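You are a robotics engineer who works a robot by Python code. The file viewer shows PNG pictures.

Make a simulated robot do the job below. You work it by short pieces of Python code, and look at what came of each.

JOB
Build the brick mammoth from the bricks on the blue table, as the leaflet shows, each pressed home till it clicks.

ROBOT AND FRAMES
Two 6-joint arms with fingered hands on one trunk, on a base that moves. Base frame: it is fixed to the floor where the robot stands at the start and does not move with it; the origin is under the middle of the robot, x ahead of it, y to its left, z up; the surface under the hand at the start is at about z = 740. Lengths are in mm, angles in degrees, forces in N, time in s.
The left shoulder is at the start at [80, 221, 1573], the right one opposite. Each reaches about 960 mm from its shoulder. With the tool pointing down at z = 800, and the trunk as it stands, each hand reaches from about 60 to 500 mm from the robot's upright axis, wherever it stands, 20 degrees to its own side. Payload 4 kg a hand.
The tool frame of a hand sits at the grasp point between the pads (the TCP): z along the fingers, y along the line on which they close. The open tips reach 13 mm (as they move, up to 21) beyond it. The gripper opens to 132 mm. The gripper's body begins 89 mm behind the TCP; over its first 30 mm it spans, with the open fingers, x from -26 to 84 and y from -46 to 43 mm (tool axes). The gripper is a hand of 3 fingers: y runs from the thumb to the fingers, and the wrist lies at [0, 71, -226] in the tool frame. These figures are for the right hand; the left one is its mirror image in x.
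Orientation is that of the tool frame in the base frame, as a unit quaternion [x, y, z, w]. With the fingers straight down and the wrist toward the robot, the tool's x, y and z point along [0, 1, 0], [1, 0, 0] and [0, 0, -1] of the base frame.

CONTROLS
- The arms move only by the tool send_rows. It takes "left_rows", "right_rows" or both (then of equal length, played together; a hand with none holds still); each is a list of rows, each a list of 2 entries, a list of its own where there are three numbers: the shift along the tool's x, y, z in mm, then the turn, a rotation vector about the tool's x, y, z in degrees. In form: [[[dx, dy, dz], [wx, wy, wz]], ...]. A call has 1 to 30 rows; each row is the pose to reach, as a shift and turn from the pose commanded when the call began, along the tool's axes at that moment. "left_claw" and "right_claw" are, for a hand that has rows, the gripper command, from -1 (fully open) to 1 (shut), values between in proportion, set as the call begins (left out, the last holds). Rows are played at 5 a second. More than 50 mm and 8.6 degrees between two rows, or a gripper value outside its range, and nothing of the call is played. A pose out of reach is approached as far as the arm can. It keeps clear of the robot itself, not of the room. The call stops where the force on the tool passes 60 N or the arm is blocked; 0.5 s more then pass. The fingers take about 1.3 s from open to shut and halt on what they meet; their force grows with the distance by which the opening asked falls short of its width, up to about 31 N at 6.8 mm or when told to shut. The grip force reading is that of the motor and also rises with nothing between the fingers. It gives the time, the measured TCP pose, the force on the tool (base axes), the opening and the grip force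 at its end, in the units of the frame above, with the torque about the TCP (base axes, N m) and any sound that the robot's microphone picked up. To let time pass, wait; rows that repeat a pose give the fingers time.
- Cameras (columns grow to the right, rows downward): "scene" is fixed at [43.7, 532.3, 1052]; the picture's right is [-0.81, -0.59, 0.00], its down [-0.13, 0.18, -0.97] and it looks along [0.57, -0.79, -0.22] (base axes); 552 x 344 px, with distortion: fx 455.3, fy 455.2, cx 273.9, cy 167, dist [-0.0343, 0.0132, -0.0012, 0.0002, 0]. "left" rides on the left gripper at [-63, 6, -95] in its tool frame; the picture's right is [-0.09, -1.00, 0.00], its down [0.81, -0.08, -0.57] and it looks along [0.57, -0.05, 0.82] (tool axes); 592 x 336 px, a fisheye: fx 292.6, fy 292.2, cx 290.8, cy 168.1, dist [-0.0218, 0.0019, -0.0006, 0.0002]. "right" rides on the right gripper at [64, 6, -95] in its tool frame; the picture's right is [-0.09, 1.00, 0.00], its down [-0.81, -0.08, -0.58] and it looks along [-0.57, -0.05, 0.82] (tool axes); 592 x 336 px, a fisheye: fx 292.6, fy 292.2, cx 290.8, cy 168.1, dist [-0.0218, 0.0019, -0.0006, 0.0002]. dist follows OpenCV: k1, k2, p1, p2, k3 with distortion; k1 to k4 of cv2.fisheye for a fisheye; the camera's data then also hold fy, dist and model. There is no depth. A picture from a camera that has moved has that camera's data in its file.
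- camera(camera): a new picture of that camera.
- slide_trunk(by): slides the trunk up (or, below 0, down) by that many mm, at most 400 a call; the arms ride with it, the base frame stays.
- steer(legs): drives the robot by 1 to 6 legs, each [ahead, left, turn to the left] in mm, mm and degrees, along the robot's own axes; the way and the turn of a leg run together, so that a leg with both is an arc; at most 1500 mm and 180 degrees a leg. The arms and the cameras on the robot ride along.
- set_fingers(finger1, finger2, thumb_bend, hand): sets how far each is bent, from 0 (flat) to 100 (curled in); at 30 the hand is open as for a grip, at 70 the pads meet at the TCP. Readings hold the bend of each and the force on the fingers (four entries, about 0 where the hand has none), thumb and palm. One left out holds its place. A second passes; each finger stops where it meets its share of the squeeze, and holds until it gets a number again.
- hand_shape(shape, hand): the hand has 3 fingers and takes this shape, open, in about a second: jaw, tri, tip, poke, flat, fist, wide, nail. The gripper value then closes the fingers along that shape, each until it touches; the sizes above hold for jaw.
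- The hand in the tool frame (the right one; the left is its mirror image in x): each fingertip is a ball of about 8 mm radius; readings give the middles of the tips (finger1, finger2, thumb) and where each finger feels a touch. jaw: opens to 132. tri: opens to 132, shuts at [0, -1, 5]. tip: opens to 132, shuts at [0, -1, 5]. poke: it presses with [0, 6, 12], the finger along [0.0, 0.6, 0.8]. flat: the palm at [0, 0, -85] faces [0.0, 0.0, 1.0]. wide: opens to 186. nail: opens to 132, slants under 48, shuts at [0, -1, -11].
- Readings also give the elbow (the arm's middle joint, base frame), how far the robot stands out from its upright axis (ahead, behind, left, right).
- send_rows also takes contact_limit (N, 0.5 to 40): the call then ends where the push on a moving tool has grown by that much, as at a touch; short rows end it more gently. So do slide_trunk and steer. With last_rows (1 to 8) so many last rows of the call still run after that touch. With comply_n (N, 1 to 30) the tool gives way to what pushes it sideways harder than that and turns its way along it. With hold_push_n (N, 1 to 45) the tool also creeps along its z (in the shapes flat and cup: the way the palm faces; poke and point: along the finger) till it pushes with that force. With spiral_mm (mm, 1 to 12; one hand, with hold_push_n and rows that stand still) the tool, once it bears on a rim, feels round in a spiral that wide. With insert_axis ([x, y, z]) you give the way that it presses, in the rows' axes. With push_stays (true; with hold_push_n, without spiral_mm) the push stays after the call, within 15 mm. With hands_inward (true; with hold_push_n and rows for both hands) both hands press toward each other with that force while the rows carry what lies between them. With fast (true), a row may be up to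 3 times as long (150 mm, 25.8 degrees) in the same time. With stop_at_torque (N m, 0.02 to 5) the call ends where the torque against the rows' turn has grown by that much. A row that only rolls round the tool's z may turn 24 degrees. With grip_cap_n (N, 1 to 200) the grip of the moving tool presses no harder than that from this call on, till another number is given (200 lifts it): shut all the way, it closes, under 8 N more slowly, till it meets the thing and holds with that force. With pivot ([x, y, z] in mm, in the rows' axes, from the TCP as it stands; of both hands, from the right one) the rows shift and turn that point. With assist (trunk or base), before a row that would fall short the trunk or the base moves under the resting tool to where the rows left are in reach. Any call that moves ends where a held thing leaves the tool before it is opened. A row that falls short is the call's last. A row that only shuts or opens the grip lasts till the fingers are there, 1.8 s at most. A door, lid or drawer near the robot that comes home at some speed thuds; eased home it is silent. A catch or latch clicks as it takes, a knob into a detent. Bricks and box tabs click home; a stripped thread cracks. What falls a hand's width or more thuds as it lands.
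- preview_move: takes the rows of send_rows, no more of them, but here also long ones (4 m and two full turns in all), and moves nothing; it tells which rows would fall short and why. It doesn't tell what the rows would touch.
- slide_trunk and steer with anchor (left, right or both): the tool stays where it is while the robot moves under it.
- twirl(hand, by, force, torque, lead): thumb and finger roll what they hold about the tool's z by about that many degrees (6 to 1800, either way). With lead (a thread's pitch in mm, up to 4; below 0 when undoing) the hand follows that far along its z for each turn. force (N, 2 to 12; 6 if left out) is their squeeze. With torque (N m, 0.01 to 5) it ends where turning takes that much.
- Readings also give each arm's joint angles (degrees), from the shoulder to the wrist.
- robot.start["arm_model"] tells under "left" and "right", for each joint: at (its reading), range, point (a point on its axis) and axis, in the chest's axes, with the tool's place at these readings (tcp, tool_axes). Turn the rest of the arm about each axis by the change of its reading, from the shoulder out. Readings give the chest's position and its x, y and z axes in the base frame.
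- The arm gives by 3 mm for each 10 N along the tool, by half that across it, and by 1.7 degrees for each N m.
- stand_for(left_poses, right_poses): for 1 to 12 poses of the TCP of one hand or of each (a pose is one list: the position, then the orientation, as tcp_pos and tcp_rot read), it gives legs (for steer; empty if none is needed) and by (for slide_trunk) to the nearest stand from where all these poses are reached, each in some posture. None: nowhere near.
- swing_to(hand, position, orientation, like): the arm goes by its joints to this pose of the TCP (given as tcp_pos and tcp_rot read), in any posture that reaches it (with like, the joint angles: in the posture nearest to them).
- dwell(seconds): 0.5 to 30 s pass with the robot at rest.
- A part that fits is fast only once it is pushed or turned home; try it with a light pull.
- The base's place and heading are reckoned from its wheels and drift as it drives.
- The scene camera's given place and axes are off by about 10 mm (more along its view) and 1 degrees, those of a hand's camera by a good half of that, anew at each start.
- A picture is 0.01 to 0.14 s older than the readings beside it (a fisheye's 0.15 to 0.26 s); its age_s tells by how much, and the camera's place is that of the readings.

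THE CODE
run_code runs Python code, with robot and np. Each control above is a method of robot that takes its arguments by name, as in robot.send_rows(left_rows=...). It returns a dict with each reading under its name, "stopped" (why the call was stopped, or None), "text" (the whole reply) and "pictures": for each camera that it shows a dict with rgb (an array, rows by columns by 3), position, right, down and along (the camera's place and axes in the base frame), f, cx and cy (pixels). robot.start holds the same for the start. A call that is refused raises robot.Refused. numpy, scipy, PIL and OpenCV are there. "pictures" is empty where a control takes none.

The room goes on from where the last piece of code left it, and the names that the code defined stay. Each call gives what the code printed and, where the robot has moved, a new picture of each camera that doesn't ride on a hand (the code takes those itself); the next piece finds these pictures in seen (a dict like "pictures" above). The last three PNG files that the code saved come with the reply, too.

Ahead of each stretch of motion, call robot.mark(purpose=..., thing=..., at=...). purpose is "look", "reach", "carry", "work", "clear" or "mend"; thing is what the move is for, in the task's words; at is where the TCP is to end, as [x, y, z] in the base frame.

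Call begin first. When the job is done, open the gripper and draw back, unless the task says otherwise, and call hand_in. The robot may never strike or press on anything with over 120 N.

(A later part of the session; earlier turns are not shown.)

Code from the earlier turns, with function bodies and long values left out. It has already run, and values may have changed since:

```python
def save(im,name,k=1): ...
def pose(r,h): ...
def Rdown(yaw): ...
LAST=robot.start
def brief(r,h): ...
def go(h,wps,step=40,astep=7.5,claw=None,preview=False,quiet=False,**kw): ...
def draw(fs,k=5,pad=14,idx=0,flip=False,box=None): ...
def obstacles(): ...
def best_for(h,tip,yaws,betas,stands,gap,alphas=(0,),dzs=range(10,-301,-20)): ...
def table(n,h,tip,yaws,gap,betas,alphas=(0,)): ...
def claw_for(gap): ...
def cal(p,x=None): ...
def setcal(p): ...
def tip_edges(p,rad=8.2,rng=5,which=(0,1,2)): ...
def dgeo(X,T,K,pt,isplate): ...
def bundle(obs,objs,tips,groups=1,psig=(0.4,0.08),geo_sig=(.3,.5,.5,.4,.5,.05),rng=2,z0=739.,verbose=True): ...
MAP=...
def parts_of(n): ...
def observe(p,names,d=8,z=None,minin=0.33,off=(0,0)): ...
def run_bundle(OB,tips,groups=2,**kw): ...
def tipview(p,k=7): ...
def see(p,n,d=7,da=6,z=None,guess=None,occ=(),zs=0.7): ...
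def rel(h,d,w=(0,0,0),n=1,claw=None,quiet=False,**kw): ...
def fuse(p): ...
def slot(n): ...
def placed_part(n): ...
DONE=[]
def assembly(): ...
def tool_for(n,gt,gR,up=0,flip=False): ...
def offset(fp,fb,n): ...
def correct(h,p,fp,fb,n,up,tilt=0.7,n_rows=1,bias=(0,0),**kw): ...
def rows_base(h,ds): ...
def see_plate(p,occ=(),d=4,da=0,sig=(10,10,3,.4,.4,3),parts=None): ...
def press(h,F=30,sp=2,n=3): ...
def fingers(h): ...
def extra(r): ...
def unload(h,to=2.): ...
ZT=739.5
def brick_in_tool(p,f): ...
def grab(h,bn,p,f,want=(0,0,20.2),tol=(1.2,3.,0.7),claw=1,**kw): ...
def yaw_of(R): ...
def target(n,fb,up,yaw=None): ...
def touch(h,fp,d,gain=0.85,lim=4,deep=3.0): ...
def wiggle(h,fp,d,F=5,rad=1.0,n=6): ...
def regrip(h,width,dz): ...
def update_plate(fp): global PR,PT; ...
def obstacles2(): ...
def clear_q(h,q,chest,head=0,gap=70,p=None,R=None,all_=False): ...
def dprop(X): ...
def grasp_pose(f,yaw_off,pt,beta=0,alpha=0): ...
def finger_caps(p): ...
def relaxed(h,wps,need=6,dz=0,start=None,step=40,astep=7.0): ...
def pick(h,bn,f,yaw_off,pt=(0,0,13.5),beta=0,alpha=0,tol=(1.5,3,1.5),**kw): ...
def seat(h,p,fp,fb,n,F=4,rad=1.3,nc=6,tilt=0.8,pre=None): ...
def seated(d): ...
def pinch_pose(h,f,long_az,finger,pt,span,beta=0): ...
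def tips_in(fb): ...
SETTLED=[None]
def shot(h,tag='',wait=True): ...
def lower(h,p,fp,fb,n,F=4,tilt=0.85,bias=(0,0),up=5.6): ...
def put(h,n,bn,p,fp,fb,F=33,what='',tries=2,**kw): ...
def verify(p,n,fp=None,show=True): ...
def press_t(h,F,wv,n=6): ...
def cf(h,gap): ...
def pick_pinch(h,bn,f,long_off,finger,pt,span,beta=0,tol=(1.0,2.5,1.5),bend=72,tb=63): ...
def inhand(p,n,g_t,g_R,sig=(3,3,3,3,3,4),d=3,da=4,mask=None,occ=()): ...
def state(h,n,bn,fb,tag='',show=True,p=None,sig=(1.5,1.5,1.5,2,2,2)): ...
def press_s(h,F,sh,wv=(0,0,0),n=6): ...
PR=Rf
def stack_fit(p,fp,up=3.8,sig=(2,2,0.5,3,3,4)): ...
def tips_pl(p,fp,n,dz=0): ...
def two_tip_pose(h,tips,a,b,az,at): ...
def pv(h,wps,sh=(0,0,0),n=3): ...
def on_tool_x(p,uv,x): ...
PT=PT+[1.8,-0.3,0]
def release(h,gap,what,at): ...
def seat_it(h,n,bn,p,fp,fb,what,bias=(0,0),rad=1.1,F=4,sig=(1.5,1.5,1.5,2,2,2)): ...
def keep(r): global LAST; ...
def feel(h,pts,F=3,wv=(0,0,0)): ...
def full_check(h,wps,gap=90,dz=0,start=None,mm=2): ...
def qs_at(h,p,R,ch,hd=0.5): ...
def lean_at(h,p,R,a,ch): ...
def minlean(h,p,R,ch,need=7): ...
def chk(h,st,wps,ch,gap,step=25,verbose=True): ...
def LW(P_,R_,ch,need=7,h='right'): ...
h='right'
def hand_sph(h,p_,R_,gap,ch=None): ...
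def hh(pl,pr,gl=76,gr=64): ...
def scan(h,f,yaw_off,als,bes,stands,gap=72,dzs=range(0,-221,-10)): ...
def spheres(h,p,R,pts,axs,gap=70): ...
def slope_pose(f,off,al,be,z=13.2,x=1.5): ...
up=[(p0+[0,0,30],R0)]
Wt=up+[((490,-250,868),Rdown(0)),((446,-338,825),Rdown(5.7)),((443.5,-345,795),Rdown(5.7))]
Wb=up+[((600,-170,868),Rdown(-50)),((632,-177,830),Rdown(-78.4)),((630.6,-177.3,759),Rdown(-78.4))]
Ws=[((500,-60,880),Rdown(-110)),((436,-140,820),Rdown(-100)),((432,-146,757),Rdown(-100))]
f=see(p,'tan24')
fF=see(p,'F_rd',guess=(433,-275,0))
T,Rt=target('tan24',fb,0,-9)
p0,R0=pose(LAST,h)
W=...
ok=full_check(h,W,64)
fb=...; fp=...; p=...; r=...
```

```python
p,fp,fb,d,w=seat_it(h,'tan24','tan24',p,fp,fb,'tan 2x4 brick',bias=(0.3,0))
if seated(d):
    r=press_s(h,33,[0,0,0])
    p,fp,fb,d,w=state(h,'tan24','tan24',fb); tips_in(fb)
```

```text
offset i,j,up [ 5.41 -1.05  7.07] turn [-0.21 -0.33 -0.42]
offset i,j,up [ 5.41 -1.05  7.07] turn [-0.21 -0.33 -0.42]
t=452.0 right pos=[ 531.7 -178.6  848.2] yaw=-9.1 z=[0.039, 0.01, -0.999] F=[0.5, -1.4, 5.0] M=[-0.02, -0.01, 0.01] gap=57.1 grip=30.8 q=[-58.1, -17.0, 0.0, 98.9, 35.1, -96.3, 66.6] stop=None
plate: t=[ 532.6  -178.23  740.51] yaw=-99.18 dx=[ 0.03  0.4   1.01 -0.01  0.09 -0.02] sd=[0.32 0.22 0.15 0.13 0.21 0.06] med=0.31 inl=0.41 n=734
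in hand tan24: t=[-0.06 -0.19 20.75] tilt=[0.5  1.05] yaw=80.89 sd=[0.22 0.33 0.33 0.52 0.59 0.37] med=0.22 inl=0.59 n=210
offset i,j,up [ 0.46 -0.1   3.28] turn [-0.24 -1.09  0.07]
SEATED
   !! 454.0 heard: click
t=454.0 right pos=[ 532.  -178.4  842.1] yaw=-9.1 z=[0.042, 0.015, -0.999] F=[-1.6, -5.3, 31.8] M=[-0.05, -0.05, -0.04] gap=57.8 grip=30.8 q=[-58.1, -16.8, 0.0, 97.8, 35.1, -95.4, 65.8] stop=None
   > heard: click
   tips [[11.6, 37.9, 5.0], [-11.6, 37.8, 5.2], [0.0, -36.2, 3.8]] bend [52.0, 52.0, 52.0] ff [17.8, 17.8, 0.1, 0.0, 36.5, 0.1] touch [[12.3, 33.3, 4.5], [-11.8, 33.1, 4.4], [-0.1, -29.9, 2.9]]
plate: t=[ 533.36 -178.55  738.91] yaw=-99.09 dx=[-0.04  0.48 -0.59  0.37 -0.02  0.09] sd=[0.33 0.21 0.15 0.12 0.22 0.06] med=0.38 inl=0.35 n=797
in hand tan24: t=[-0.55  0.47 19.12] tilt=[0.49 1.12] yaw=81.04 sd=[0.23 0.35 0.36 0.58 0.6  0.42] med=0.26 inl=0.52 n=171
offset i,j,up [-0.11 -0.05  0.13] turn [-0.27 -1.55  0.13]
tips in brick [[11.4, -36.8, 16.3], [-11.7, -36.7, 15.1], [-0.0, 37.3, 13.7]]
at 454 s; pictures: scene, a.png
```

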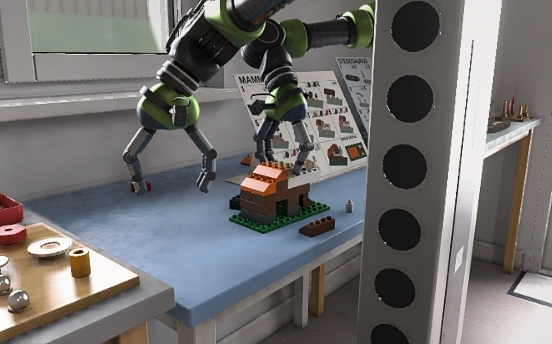

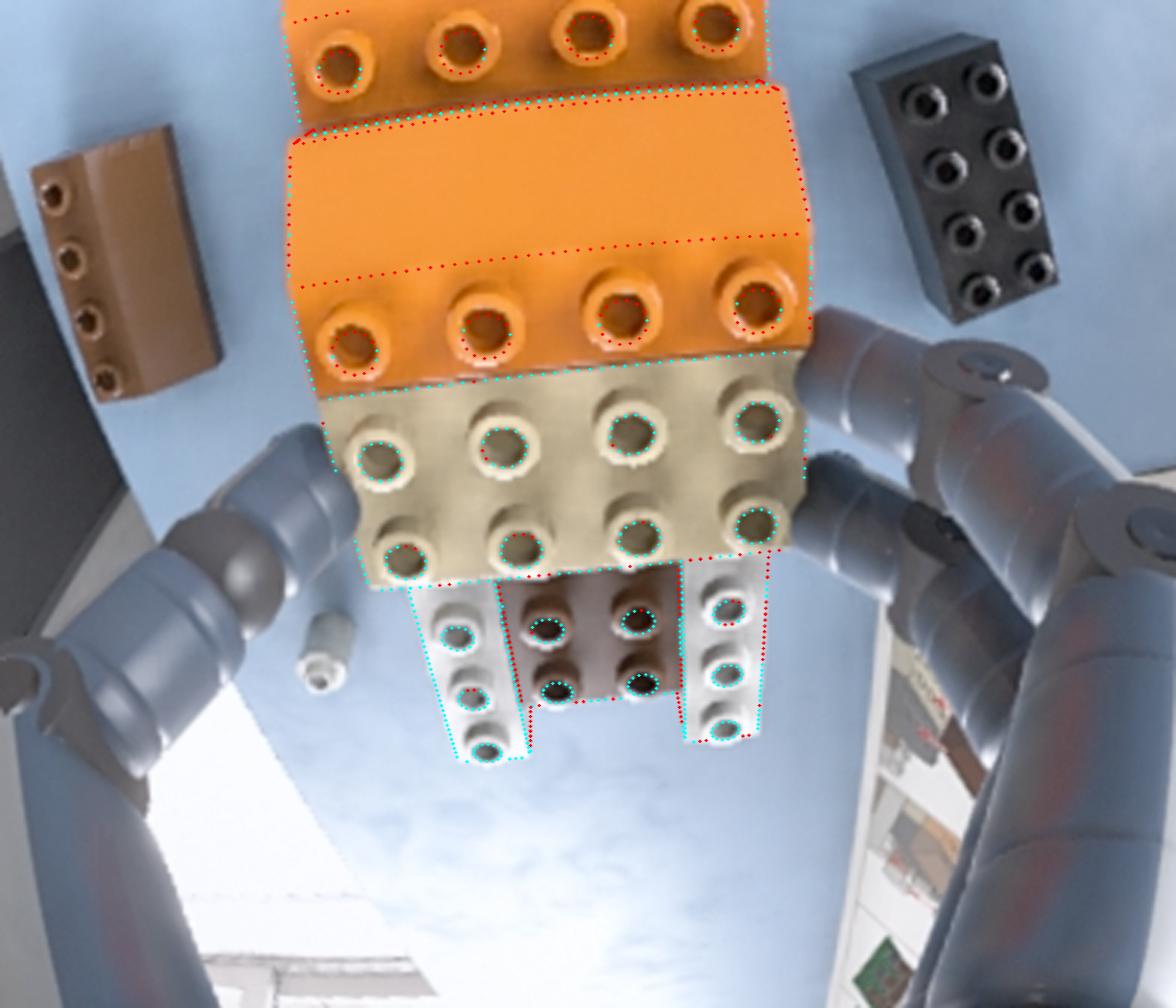

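```python
DONE.append('tan24'); update_plate(fp)
release(h,76,'tan 2x4 brick',pose(LAST,h)[0]+[0,0,30])
p0,R0=pose(LAST,h); go(h,[(p0+[0,0,28],R0)],quiet=True)
p=shot(h,'after_tan24'); fp,fv=verify(p,'tan24'); update_plate(fp); fp,fv=verify(p,'or2',show=False); f=see(p,'black')
robot.mark(purpose='reach',thing='black 2x4 brick',at=[631,-177,761])
Wb=[((600,-175,872),Rdown(-52)),((632,-177,835),Rdown(-78.4)),((631,-177.3,797),Rdown(-78.4))]
if full_check(h,Wb,76):
    r=go(h,Wb); extra(r)
    p=shot(h,'over_black'); f=see(p,'black'); save(draw(f,2,box=(0,0,592,336)),'b.png')
```

```text
t=454.9 right pos=[ 532.1 -178.3  844.3] yaw=-9.1 z=[0.042, 0.012, -0.999] F=[1.2, -1.4, 4.1] M=[-0.03, -0.06, -0.04] gap=58.2 grip=31.0 q=[-58.3, -17.1, 0.0, 98.4, 35.1, -95.6, 66.3] stop=None
plate: t=[ 533.01 -178.01  739.59] yaw=-99.15 dx=[-0.35  0.54  0.09  0.09  0.22 -0.05] sd=[0.24 0.25 0.19 0.15 0.16 0.06] med=0.32 inl=0.45 n=771
tan24 med 0.2 inl 0.6 sd [0.24 0.35 0.42 0.68 0.7  0.39] offset i,j,up [ 0.01 -0.02  0.3 ] turn [-0.   -0.87  0.23]
plate: t=[ 533.   -177.67  739.95] yaw=-99.15 dx=[-0.01  0.34  0.45  0.12  0.28 -0.  ] sd=[0.23 0.31 0.24 0.15 0.15 0.07] med=0.25 inl=0.53 n=666
or2 med 0.19 inl 0.53 sd [0.16 0.18 0.34 0.73 0.7  0.32] offset i,j,up [ 0.03 -0.02 -0.11] turn [ 0.15 -0.01  0.19]
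black: t=[ 631.21 -178.39  739.21] yaw=11.51 dx=[-0.38 -0.08 -0.29  0.03  0.02 -0.12] sd=[0.2  0.17 0.49 0.19 0.19 0.27] med=0.12 inl=0.71 n=334
right 15/98le 18/89le 20/82le 23/75le 26/69le 29/64le 33/59le 38/52le 43/46le 48/41le 49/35le 50/33le | last q [-40. -15.   0.  88.  41. -59. 101.] OK
t=460.4 right pos=[ 632.3 -175.6  798. ] yaw=-78.3 z=[-0.004, -0.002, -1.0] F=[-1.4, 0.3, -0.5] M=[0.01, 0.01, -0.01] gap=77.3 grip=0.1 q=[-41.2, -15.1, 0.0, 88.3, 41.1, -58.3, 102.2] stop=None
black: t=[ 630.63 -178.25  739.26] yaw=11.39 dx=[ 0.05  0.06 -0.24  0.04  0.02 -0.24] sd=[0.15 0.09 0.29 0.19 0.18 0.23] med=0.24 inl=0.66 n=302
at 461 s; pictures: scene, a.png, b.png
```

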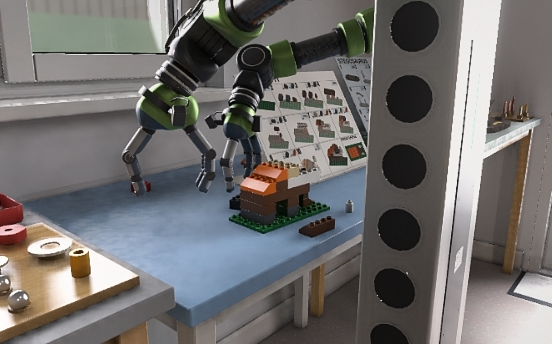

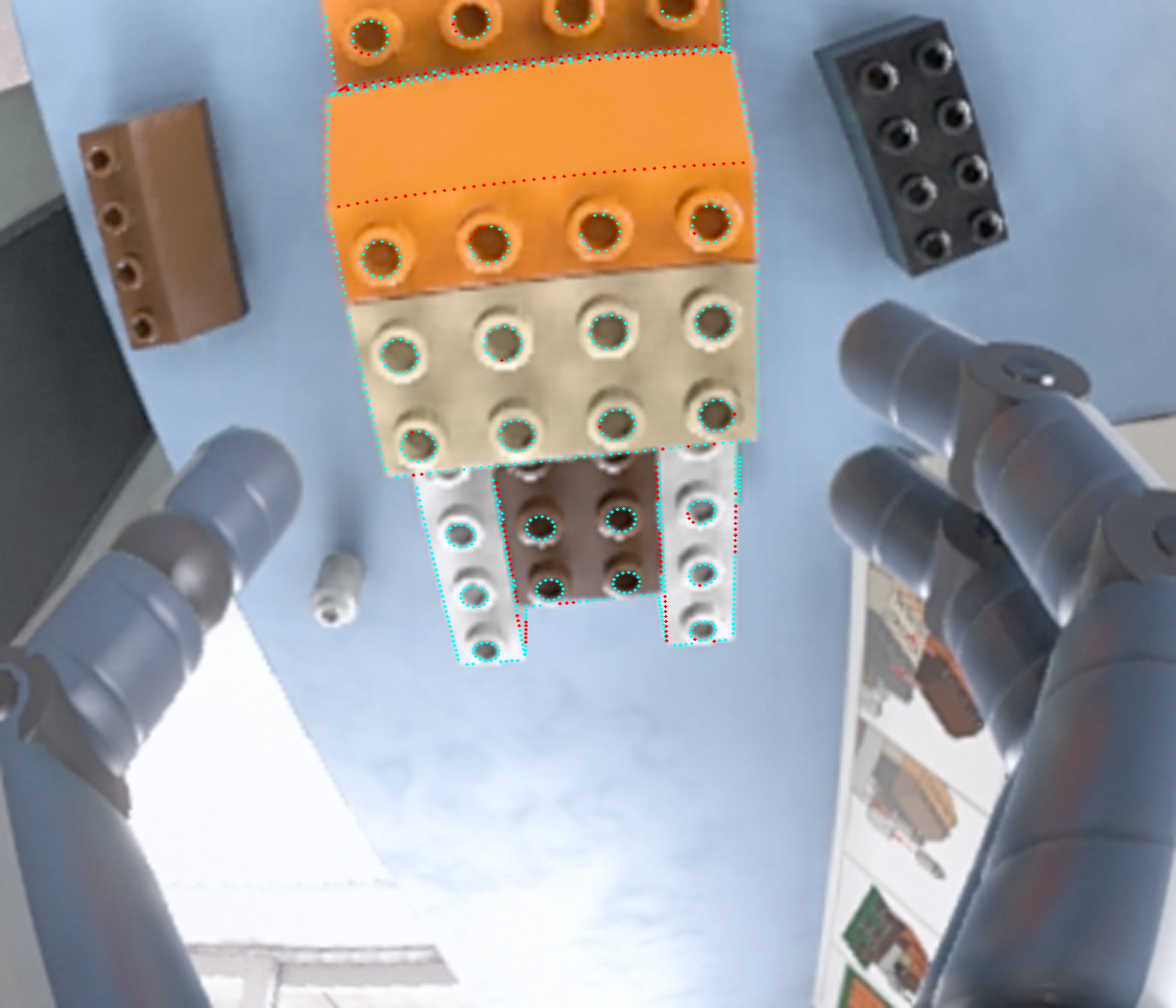

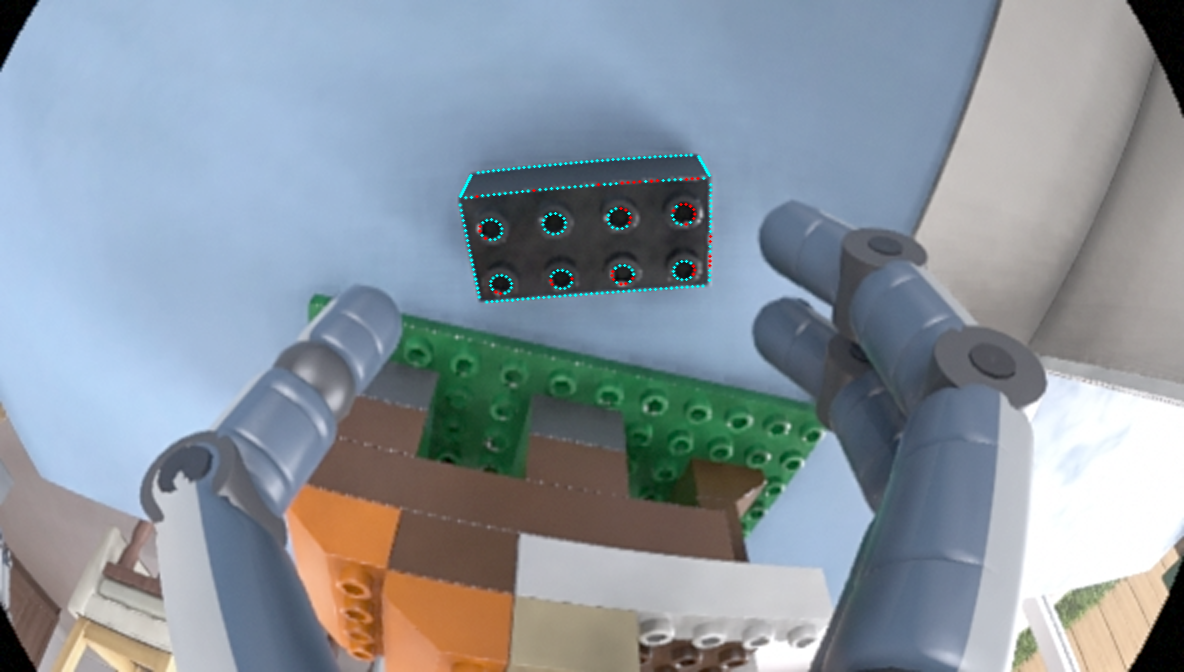

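```python
fb=pick('right','black',f,-90,pt=(-0.7,0,16.0),alpha=-1,tol=(1.0,2.5,1.2)); tips_in(fb)
T,Rt=target('black',fb,0,-9); p0,R0=pose(LAST,h)
W=[(p0+[1,0,40],R0),((628,-192,852),Rdown(-58)),((585,-212,870),Rdown(-25)),(T+PR@[6,0,25],Rt),(T+PR@[3,0,19],Rt),(T+PR@[3,0,9],Rt)]
ok=full_check(h,W,64); r=go(h,W,preview=True)
if ok and 'every row' in r['text'] and fb['inl']>0.4:
    robot.mark(purpose='carry',thing='black 2x4 brick',at=T.tolist())
    r=go(h,W,step=36); extra(r)
    p,fp,fb,d,w=state(h,'black','black',fb); tips_in(fb)
```

```text
t=462.1 right pos=[ 629.9 -178.6  761.5] yaw=-78.5 z=[0.006, -0.018, -1.0] F=[0.1, -0.1, -0.6] M=[0.01, 0.0, 0.03] gap=77.3 grip=0.0 q=[-42.0, -13.0, 0.0, 79.9, 42.5, -52.9, 98.6] stop=None
black: t=[ 630.86 -179.03  739.51] yaw=11.49 dx=[0.23 0.22 0.01 0.05 0.02 0.1 ] sd=[0.12 0.08 0.19 0.18 0.18 0.21] med=0.30 inl=0.63 n=297
want [ 0.7  -0.28 21.  ]
brick in tool [ 0.27 -0.15 21.26]
t=464.1 right pos=[ 629.9 -178.7  761.4] yaw=-78.5 z=[0.006, -0.018, -1.0] F=[0.3, -0.2, 0.1] M=[0.01, 0.01, 0.02] gap=58.0 grip=31.1 q=[-42.0, -13.0, 0.0, 79.9, 42.5, -52.8, 98.6] stop=None
   tips [[12.5, 37.8, 4.8], [-12.3, 38.2, 5.1], [0.2, -36.3, 3.7]] bend [52.0, 52.0, 52.0] ff [16.0, 15.8, 0.0, 0.1, 31.8, 0.1] touch [[12.2, 33.1, 4.7], [-11.5, 32.7, 5.2], [0.1, -29.1, 2.4]]
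in hand black: t=[ 0.12  0.27 19.83] tilt=[ 1.38 -1.22] yaw=11.23 sd=[0.16 0.13 0.22 0.48 0.39 0.31] med=0.28 inl=0.63 n=272
tips in brick [[12.2, -36.8, 16.9], [-12.6, -37.3, 16.1], [-0.4, 37.2, 14.5]]
target [ 526.71 -209.97  842.49] -9.0
right 51/33le 50/36le 44/34le 36/33le 30/34le 25/36le 21/39le 16/43le 13/50le 13/69le 14/88le 16/83le | last q [-54. -22.   0. 103.  34. -98.  62.] OK
12 every row is in reach
right fingertips at the last pose, as now bent (base frame): [[564.0, -207.0, 848.0], [560.0, -231.0, 847.0], [489.0, -207.0, 846.0]]
t=467.8 right pos=[ 524.4 -213.3  852.1] yaw=-9.0 z=[0.052, 0.013, -0.999] F=[-0.3, -0.9, 0.0] M=[0.0, 0.01, -0.05] gap=58.0 grip=30.8 q=[-55.5, -22.5, 0.0, 103.8, 33.9, -96.8, 63.8] stop=None
plate: t=[ 532.75 -178.31  739.99] yaw=-99.11 dx=[-0.25 -0.3   0.49 -0.09  0.18  0.04] sd=[0.49 0.34 0.2  0.18 0.28 0.13] med=0.25 inl=0.56 n=371
in hand black: t=[ 0.07  0.3  21.49] tilt=[-0.65  0.71] yaw=80.55 sd=[0.18 0.24 0.27 0.51 0.53 0.36] med=0.29 inl=0.49 n=224
offset i,j,up [ 4.32 -1.47  6.63] turn [ 0.92 -0.48 -0.34]
tips in brick [[12.0, -36.8, 18.4], [-12.7, -37.4, 17.3], [-0.7, 37.2, 16.5]]
at 468 s; pictures: scene, b.png, a.png
```

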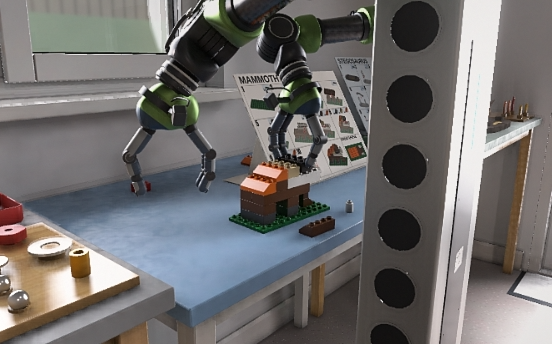

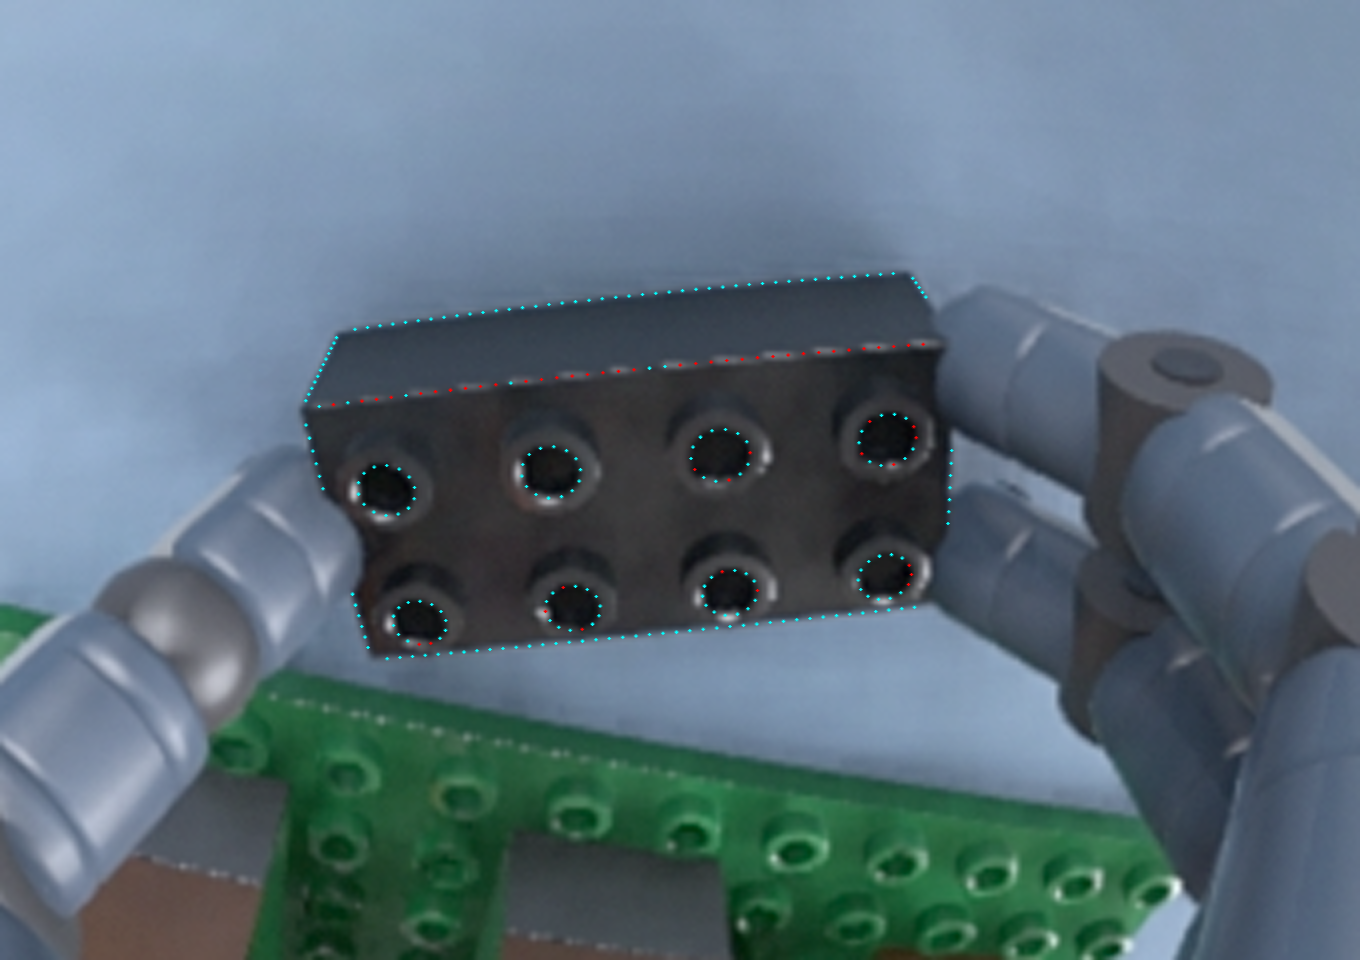

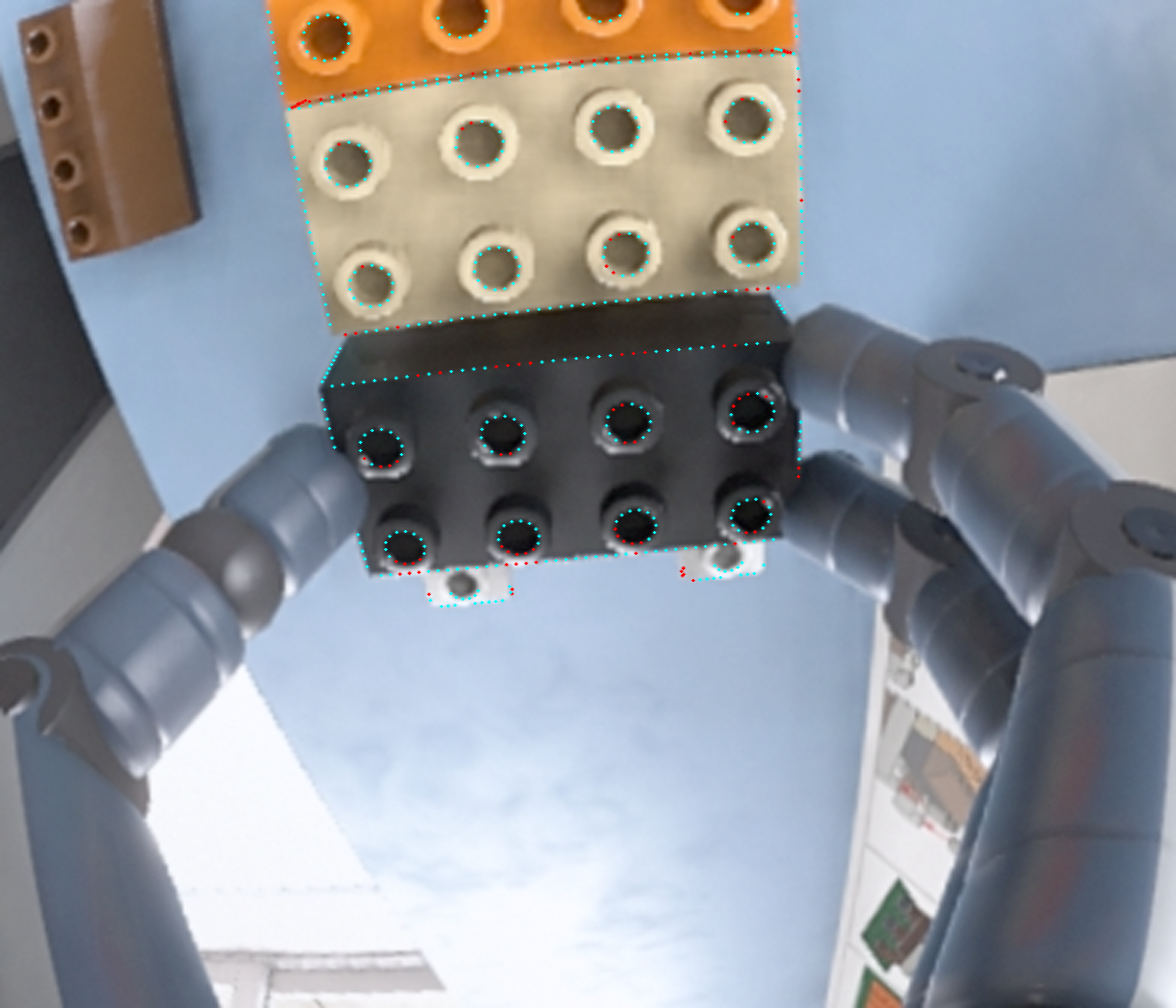

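```python
p,fp,fb,d,w=seat_it(h,'black','black',p,fp,fb,'black 2x4 brick',bias=(0.3,0))
if seated(d):
    r=press_s(h,33,[0,0,0])
    p,fp,fb,d,w=state(h,'black','black',fb); tips_in(fb)
```

```text
offset i,j,up [ 4.32 -1.47  6.63] turn [ 0.92 -0.48 -0.34]
offset i,j,up [ 4.32 -1.47  6.63] turn [ 0.92 -0.48 -0.34]
t=469.5 right pos=[ 526.8 -210.2  848.8] yaw=-8.6 z=[0.037, 0.024, -0.999] F=[0.6, -1.1, 1.0] M=[-0.01, -0.03, -0.05] gap=57.9 grip=31.0 q=[-54.7, -21.5, 0.0, 102.4, 34.5, -97.2, 62.5] stop=None
plate: t=[ 533.06 -178.53  740.33] yaw=-99.17 dx=[-0.49  0.59  0.83 -0.01  0.21 -0.06] sd=[0.41 0.29 0.19 0.15 0.24 0.09] med=0.23 inl=0.56 n=410
in hand black: t=[ 0.22  0.3  21.35] tilt=[-0.15  0.11] yaw=80.76 sd=[0.21 0.32 0.34 0.53 0.59 0.39] med=0.23 inl=0.49 n=212
offset i,j,up [-0.17 -0.03  3.61] turn [ 0.38 -0.04 -0.07]
SEATED
   !! 471.4 heard: click
t=471.4 right pos=[ 526.6 -208.7  841.6] yaw=-8.8 z=[0.038, 0.027, -0.999] F=[-1.1, -5.0, 31.4] M=[-0.04, 0.0, -0.04] gap=58.1 grip=31.1 q=[-54.5, -21.3, 0.0, 101.1, 34.5, -96.3, 61.8] stop=None
   > heard: click
   tips [[12.5, 37.8, 4.8], [-12.3, 38.2, 5.1], [0.2, -36.3, 3.7]] bend [52.0, 52.0, 52.0] ff [17.3, 17.5, 0.0, 0.0, 35.8, 0.0] touch [[11.9, 32.8, 5.0], [-11.3, 32.5, 3.4], [-0.1, -30.0, 2.9]]
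plate: t=[ 532.8  -177.51  739.13] yaw=-99.04 dx=[-0.27  0.21 -0.37  0.07  0.22  0.13] sd=[0.37 0.26 0.16 0.14 0.22 0.08] med=0.25 inl=0.55 n=488
in hand black: t=[ 0.    0.5  19.84] tilt=[ 0.09 -0.23] yaw=80.88 sd=[0.22 0.32 0.35 0.58 0.6  0.42] med=0.33 inl=0.50 n=172
offset i,j,up [-0.11 -0.12 -0.29] turn [ 0.1   0.18 -0.08]
tips in brick [[12.3, -36.7, 16.7], [-12.5, -37.2, 15.7], [-0.5, 37.3, 14.8]]
at 471 s; pictures: scene, a.png
```

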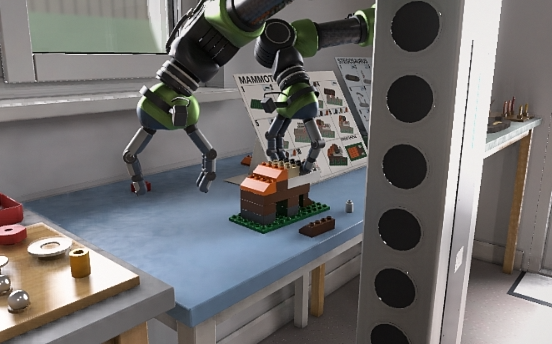

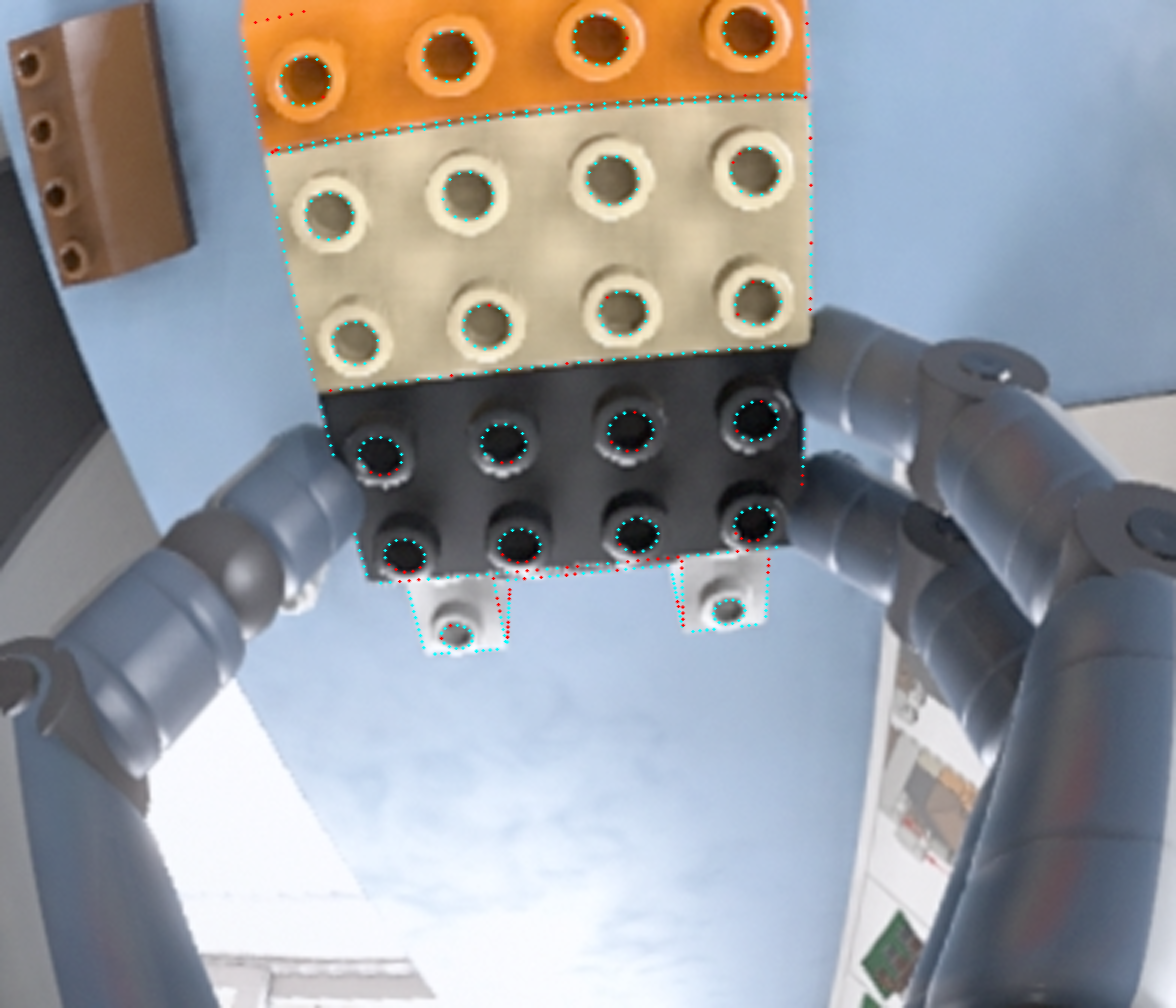

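```python
DONE.append('black'); update_plate(fp); chl=np.array(LAST['chest position'],float); print(chl)
fN=dict(t=np.array([*MAP['N_or'][:2],ZT]),yaw=MAP['N_or'][2])
for off,al,be in ((12,-1.7,-6),(15,-1.7,-6),(15,-1.7,-3),(15,-2.3,-5),(17,-2,-5)):
    TN,RN,wantN=slope_pose(fN,off,al,be,z=12.2,x=2.0); q=qs_at(h,TN,RN,chl); print(off,al,be,TN.round(1),q.round(),clear_q(h,q,chl,0.5,(64+2*off+2,50),all_=True))
TN,RN,wantN=slope_pose(fN,15,-2,-5,z=12.2,x=2.0)
p0,R0=pose(LAST,h)
A=[(p0+[0,0,28],R0),LW((640,-175,868),Rdown(-9),chl,9),LW((765,-170,860),Rdown(-9),chl,9),LW((845,-225,845),Rdown(-9),chl,9),LW((848,-330,825),RN,chl,9),LW((835,-445,808),RN,chl,9),(TN+[1,0,28],lean_at(h,TN,RN,3,chl))]
chk(h,(p0,R0),A+[(TN,RN)],chl,(96,76),step=25); r=go(h,A,preview=True)
```

```text
[ 375.2 -192.6 1531.3]
12 -1.7 -6 [ 828.7 -474.3  756.7] [  7.  23.   0.  34.  -3. -96.   6.] {'leaflet': (29, 25), 'sill': (6, 16), 'wall': (56, 15), 'wall2': (58, 16), 'foot': (13, 8), 'prop': (8, 10)}
15 -1.7 -6 [ 825.7 -473.8  756.7] [  7.  22.   0.  36.  -3. -96.   6.] {'leaflet': (27, 25), 'sill': (8, 16), 'wall': (59, 15), 'foot': (10, 8), 'prop': (5, 10)}
15 -1.7 -3 [ 825.7 -474.1  756.7] [  8.  21.   0.  37.  -2. -96.   3.] {'leaflet': (27, 25), 'sill': (9, 16), 'wall': (59, 15), 'foot': (10, 8), 'prop': (5, 10)}
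15 -2.3 -5 [ 825.7 -473.9  756.7] [  7.  21.   0.  38.  -2. -96.   5.] {'leaflet': (25, 25), 'sill': (11, 16), 'foot': (10, 8), 'prop': (4, 10)}
17 -2 -5 [ 823.7 -473.6  756.7] [  7.  20.   0.  38.  -2. -97.   5.] {'leaflet': (25, 25), 'sill': (11, 16), 'foot': (8, 8), 'prop': (3, 10)}
16/75le 14/77le 12/67le 11/62le 10/64le 10/66le 9/61le 8/56le 8/56le 8/58le 8/58le 8/55le 8/48le 8/45le 9/42si 9/29si 9/28si 9/27si 9/27si 9/28si 9/27pr 9/15pr 9/13pr 9/11pr 9/9pr 11/4pr 14/0pr 18/-3pr | q [  7.  21.   0.  37.  -2. -96.   5.]
18 every row is in reach
right fingertips at the last pose, as now bent (base frame): [[867.0, -470.0, 773.0], [863.0, -494.0, 775.0], [792.0, -470.0, 769.0]]
at 471 s; pictures: scene
```

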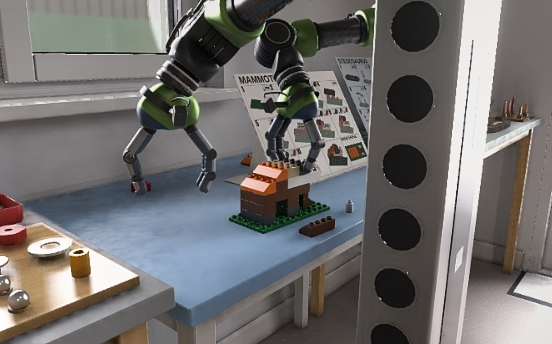

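```python
release(h,75,'black 2x4 brick',p0+[0,0,30])
p0,R0=pose(LAST,h); go(h,[(p0+[0,0,26],R0)],quiet=True)
p=shot(h,'after_black'); fp,fv=verify(p,'black',show=False); update_plate(fp)
robot.mark(purpose='reach',thing='third orange slope',at=TN.tolist())
r=go(h,A[1:],step=40); extra(r)
r=keep(robot.set_fingers(hand='right',finger1=39,finger2=39,thumb_bend=55)); fingers(h); SETTLED[0]=LAST
p=shot(h,'over_N'); fN=see(p,'N_or',d=5,da=3); save(draw(fN,2,box=(0,0,592,336)),'a.png')
```

```text
t=472.2 right pos=[ 526.8 -209.3  844.3] yaw=-8.8 z=[0.037, 0.021, -0.999] F=[-0.3, -0.3, 2.3] M=[-0.01, 0.03, -0.03] gap=58.3 grip=31.2 q=[-54.7, -21.4, 0.0, 101.6, 34.5, -96.7, 62.2] stop=None
plate: t=[ 532.58 -176.5   739.54] yaw=-99.12 dx=[-0.22  0.22  0.04  0.19  0.13 -0.09] sd=[0.42 0.32 0.25 0.17 0.24 0.09] med=0.28 inl=0.52 n=488
black med 0.24 inl 0.61 sd [0.2  0.32 0.35 0.71 0.65 0.37] offset i,j,up [-0.35 -0.06 -0.12] turn [0.06 0.31 0.05]
t=478.8 right pos=[ 828.7 -471.4  785.3] yaw=-9.0 z=[0.069, -0.099, -0.993] F=[-0.6, -0.1, 0.2] M=[-0.04, 0.02, -0.02] gap=74.2 grip=0.2 q=[6.8, 13.4, 0.0, 55.3, -2.5, -104.1, 4.7] stop=None
   tips [[12.7, 59.0, 5.9], [-11.2, 58.9, 5.1], [0.1, -33.7, 4.0]] bend [39.0, 39.0, 55.0] ff [0.0, 0.1, 0.1, 0.0, 0.0, 0.0] touch None
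N_or: t=[ 840.89 -474.11  739.96] yaw=-99.25 dx=[-0.03  0.73  0.46 -0.   -0.01  1.08] sd=[0.1  0.18 0.27 0.2  0.19 0.27] med=0.23 inl=0.58 n=278
at 480 s; pictures: scene, a.png
```

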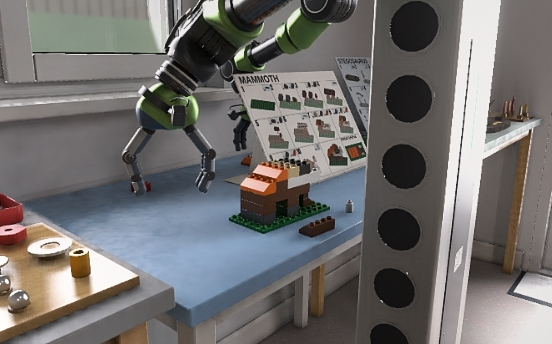

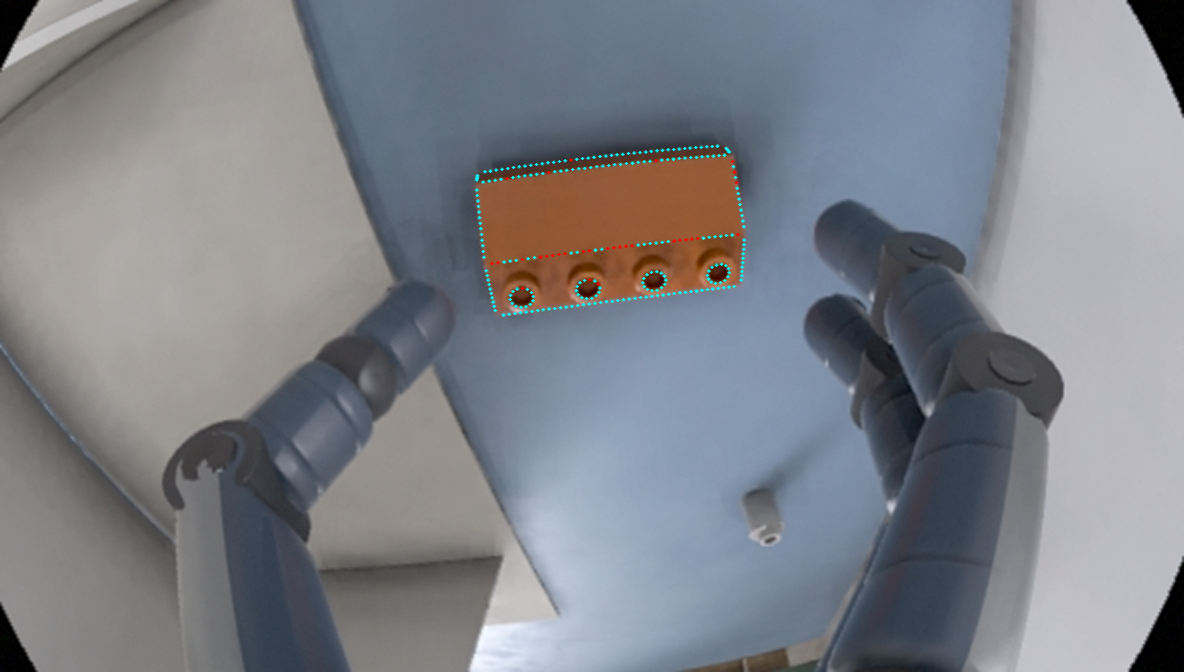

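```python
MAP['N_or']=(*fN['t'][:2],fN['yaw'])
TN,RN,wantN=slope_pose(fN,15,-1.8,-5.5,z=12.2,x=2.0); e=pose(LAST,h)[0]-p['tcp'][0]
r=go(h,[(TN+e+[0.3,0,10],lean_at(h,TN,RN,1,chl)),(TN+e,RN)],step=12,contact_limit=5); extra(r)
p=shot(h,'pre_N'); f2=see(p,'N_or',d=3,da=2,zs=1.0); print(wantN); brick_in_tool(p,f2); tips_in(f2)
print(clear_q(h,np.array(LAST['right_joint angles']),chl,0.5,(100,50),all_=True))
```

```text
t=481.5 right pos=[ 825.4 -475.3  756.4] yaw=-9.2 z=[0.02, -0.101, -0.995] F=[-0.3, 0.1, 1.4] M=[0.01, 0.04, 0.01] gap=78.6 grip=0.7 q=[7.0, 19.4, 0.0, 40.1, -2.7, -97.7, 5.1] stop=None
N_or: t=[ 841.18 -475.03  739.71] yaw=-99.17 dx=[ 0.29  0.08  0.21  0.03 -0.01  0.08] sd=[0.09 0.17 0.21 0.19 0.19 0.28] med=0.34 inl=0.48 n=264
[ 3.16 14.62 17.42]
brick in tool [ 4.67 15.   16.2 ]
tips in brick [[-9.1, 43.6, 11.0], [14.6, 43.5, 14.0], [3.5, -49.1, 10.9]]
{'leaflet': (23, 25), 'sill': (14, 16), 'foot': (8, 8), 'prop': (2, 10)}
at 482 s; pictures: scene
```

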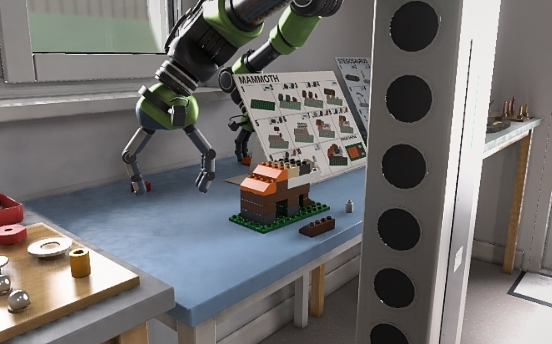

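```python
rel(h,f2['R']@[-1.3,0,0.7])
r=keep(robot.set_fingers(hand='right',finger1=48,finger2=48)); brief(r,h); fingers(h)
p=shot(h,'drawn_N'); tp,R=p['tcp']; g=tp+R@[3.4,5,17]
f3=see(p,'N_or',d=5,da=6,guess=(g[0],g[1],-99.2),zs=1.0); gt,gR=brick_in_tool(p,f3); tips_in(f3); save(draw(f3,2,box=(0,0,592,336)),'a.png')
```

```text
t=483.5 right pos=[ 824.1 -475.2  756.5] yaw=-9.2 z=[0.023, -0.101, -0.995] F=[0.6, 0.1, 0.2] M=[-0.02, 0.0, -0.02] gap=78.8 grip=0.1 q=[7.0, 18.8, 0.0, 41.2, -2.7, -98.1, 5.1] stop=None
t=485.0 right pos=[ 824.1 -475.3  756.5] yaw=-9.2 z=[0.023, -0.101, -0.995] F=[0.1, -1.0, -0.3] M=[0.01, -0.01, 0.0] gap=64.1 grip=1.8 q=[7.0, 18.8, 0.0, 41.2, -2.7, -98.1, 5.1] stop=None
   tips [[11.8, 43.8, 4.6], [-12.9, 43.7, 5.1], [0.1, -33.7, 4.0]] bend [48.0, 48.0, 54.0] ff [0.8, 1.0, 0.1, 0.0, 1.9, 0.0] touch [[12.2, 36.9, 4.7], [-12.7, 37.2, 3.4], [-0.3, -25.8, 4.3]]
N_or: t=[ 829.47 -473.03  739.68] yaw=-99.68 dx=[ 0.4   0.39  0.18  0.04 -0.07 -0.48] sd=[0.11 0.17 0.23 0.19 0.19 0.29] med=0.40 inl=0.43 n=254
brick in tool [ 4.6   4.21 16.22]
tips in brick [[-8.6, 39.1, 12.3], [15.2, 39.8, 13.1], [4.7, -39.1, 10.2]]
at 485 s; pictures: scene, a.png
```

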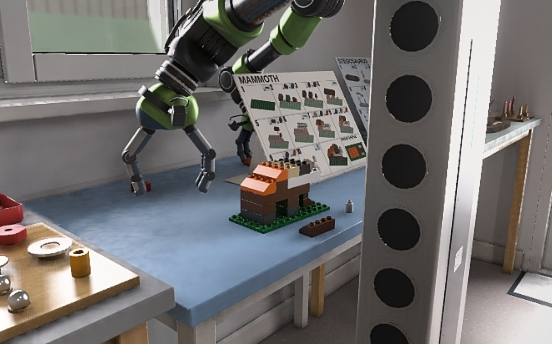

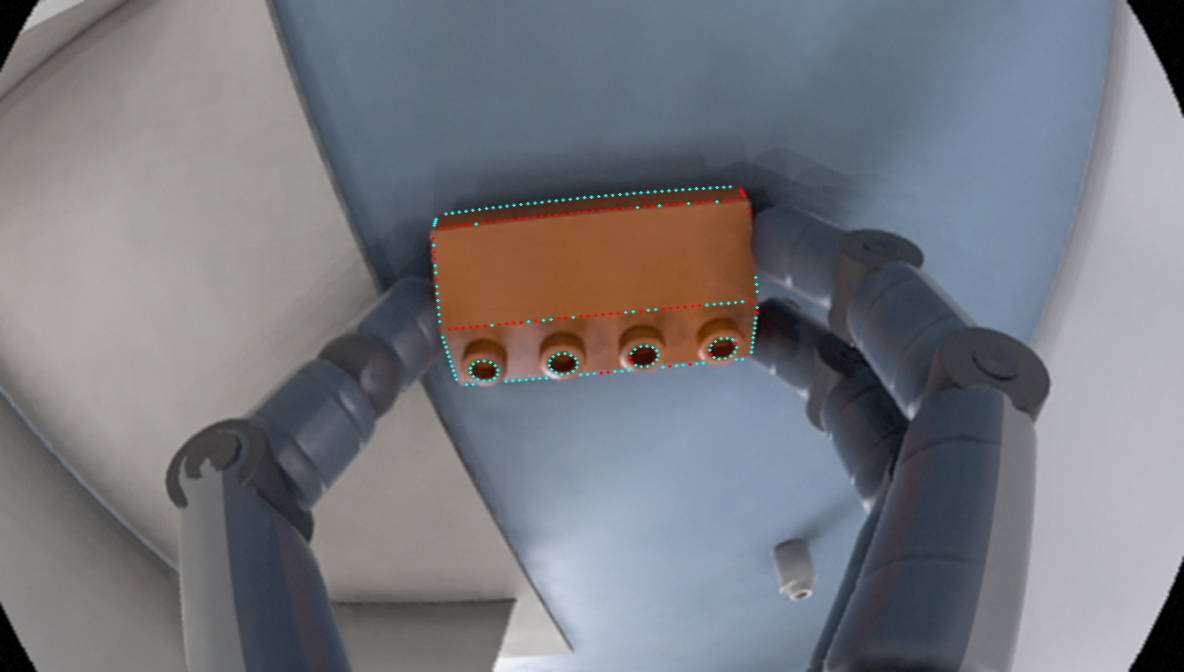

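```python
r=rel(h,[0,0,0],claw=1); fingers(h)
robot.mark(purpose='carry',thing='third orange slope',at=(PT+PR@slot('or3')+[0,0,15]).tolist())
rel(h,[1.5,0,8],n=2)
p=shot(h,'grip_N'); fb=inhand(p,'N_or',gt,gR,d=3,da=3); tips_in(fb); fingers(h); save(draw(fb,4,box=(130,30,470,270)),'b.png')
T,Rt=target('or3',fb,0,-9); p0,R0=pose(LAST,h)
B=[(p0+[5,3,28],lean_at(h,p0,R0,3,chl)),LW((845,-400,820),R0,chl,10),LW((848,-300,832),R0,chl,10),LW((840,-220,845),R0,chl,10),LW((760,-165,872),Rt,chl,10),LW((630,-170,892),Rt,chl,10),(T+PR@[0,14,26],Rt),(T+[0,0,9],Rt)]
mm,worst=chk(h,(p0,R0),B,chl,(74,50),step=30); r=go(h,B,preview=True); print(hh(pose(LAST,'left'),(T+[0,0,9],Rt)))
```

```text
t=486.3 right pos=[ 824.1 -475.3  756.6] yaw=-9.2 z=[0.023, -0.101, -0.995] F=[-0.3, -0.2, 1.0] M=[0.03, -0.03, -0.01] gap=58.4 grip=30.9 q=[7.0, 18.8, 0.0, 41.2, -2.7, -98.1, 5.1] stop=None
   tips [[11.8, 43.8, 4.6], [-11.3, 44.6, 3.9], [-0.3, -29.7, 3.5]] bend [48.0, 48.0, 56.0] ff [15.6, 15.7, 0.0, 0.1, 31.3, 0.0] touch [[11.9, 38.9, 5.6], [-11.7, 39.3, 4.4], [-0.1, -23.8, 3.0]]
t=487.1 right pos=[ 825.3 -475.1  764. ] yaw=-9.2 z=[0.022, -0.1, -0.995] F=[-0.3, 0.3, 0.5] M=[0.02, -0.02, -0.01] gap=58.4 grip=30.9 q=[6.9, 18.0, 0.0, 44.0, -2.7, -100.0, 5.1] stop=None
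in hand N_or: t=[ 4.75  6.51 15.47] tilt=[ 0.75 -1.16] yaw=-99.32 sd=[0.15 0.23 0.24 0.85 0.74 0.55] med=0.25 inl=0.54 n=244
tips in brick [[-8.4, 36.7, 11.9], [14.4, 37.4, 15.2], [3.8, -36.8, 10.6]]
   tips [[11.8, 43.8, 4.6], [-11.3, 44.6, 3.9], [-0.3, -29.7, 3.5]] bend [48.0, 48.0, 56.0] ff [15.6, 15.8, 0.1, 0.0, 31.3, 0.0] touch [[11.5, 39.4, 5.4], [-11.9, 38.6, 4.7], [-0.6, -23.9, 3.2]]
target [ 524.9  -178.3   857.46] -8.8
12/11pr 9/18pr 9/20pr 10/24pr 10/24pr 10/35pr 10/35si 10/36si 10/39si 10/43si 9/55le 9/54le 9/60le 10/73le 9/74le 9/81le 10/80le 11/79le 10/82le 9/88le 8/97le 9/107le 12/109le | q [ -61.  -14.    0.  100.   34. -103.   75.]
18 every row is in reach
right fingertips at the last pose, as now bent (base frame): [[573.0, -171.0, 861.0], [569.0, -195.0, 864.0], [498.0, -171.0, 861.0]]
76.3463542963587
at 488 s; pictures: scene, b.png
```

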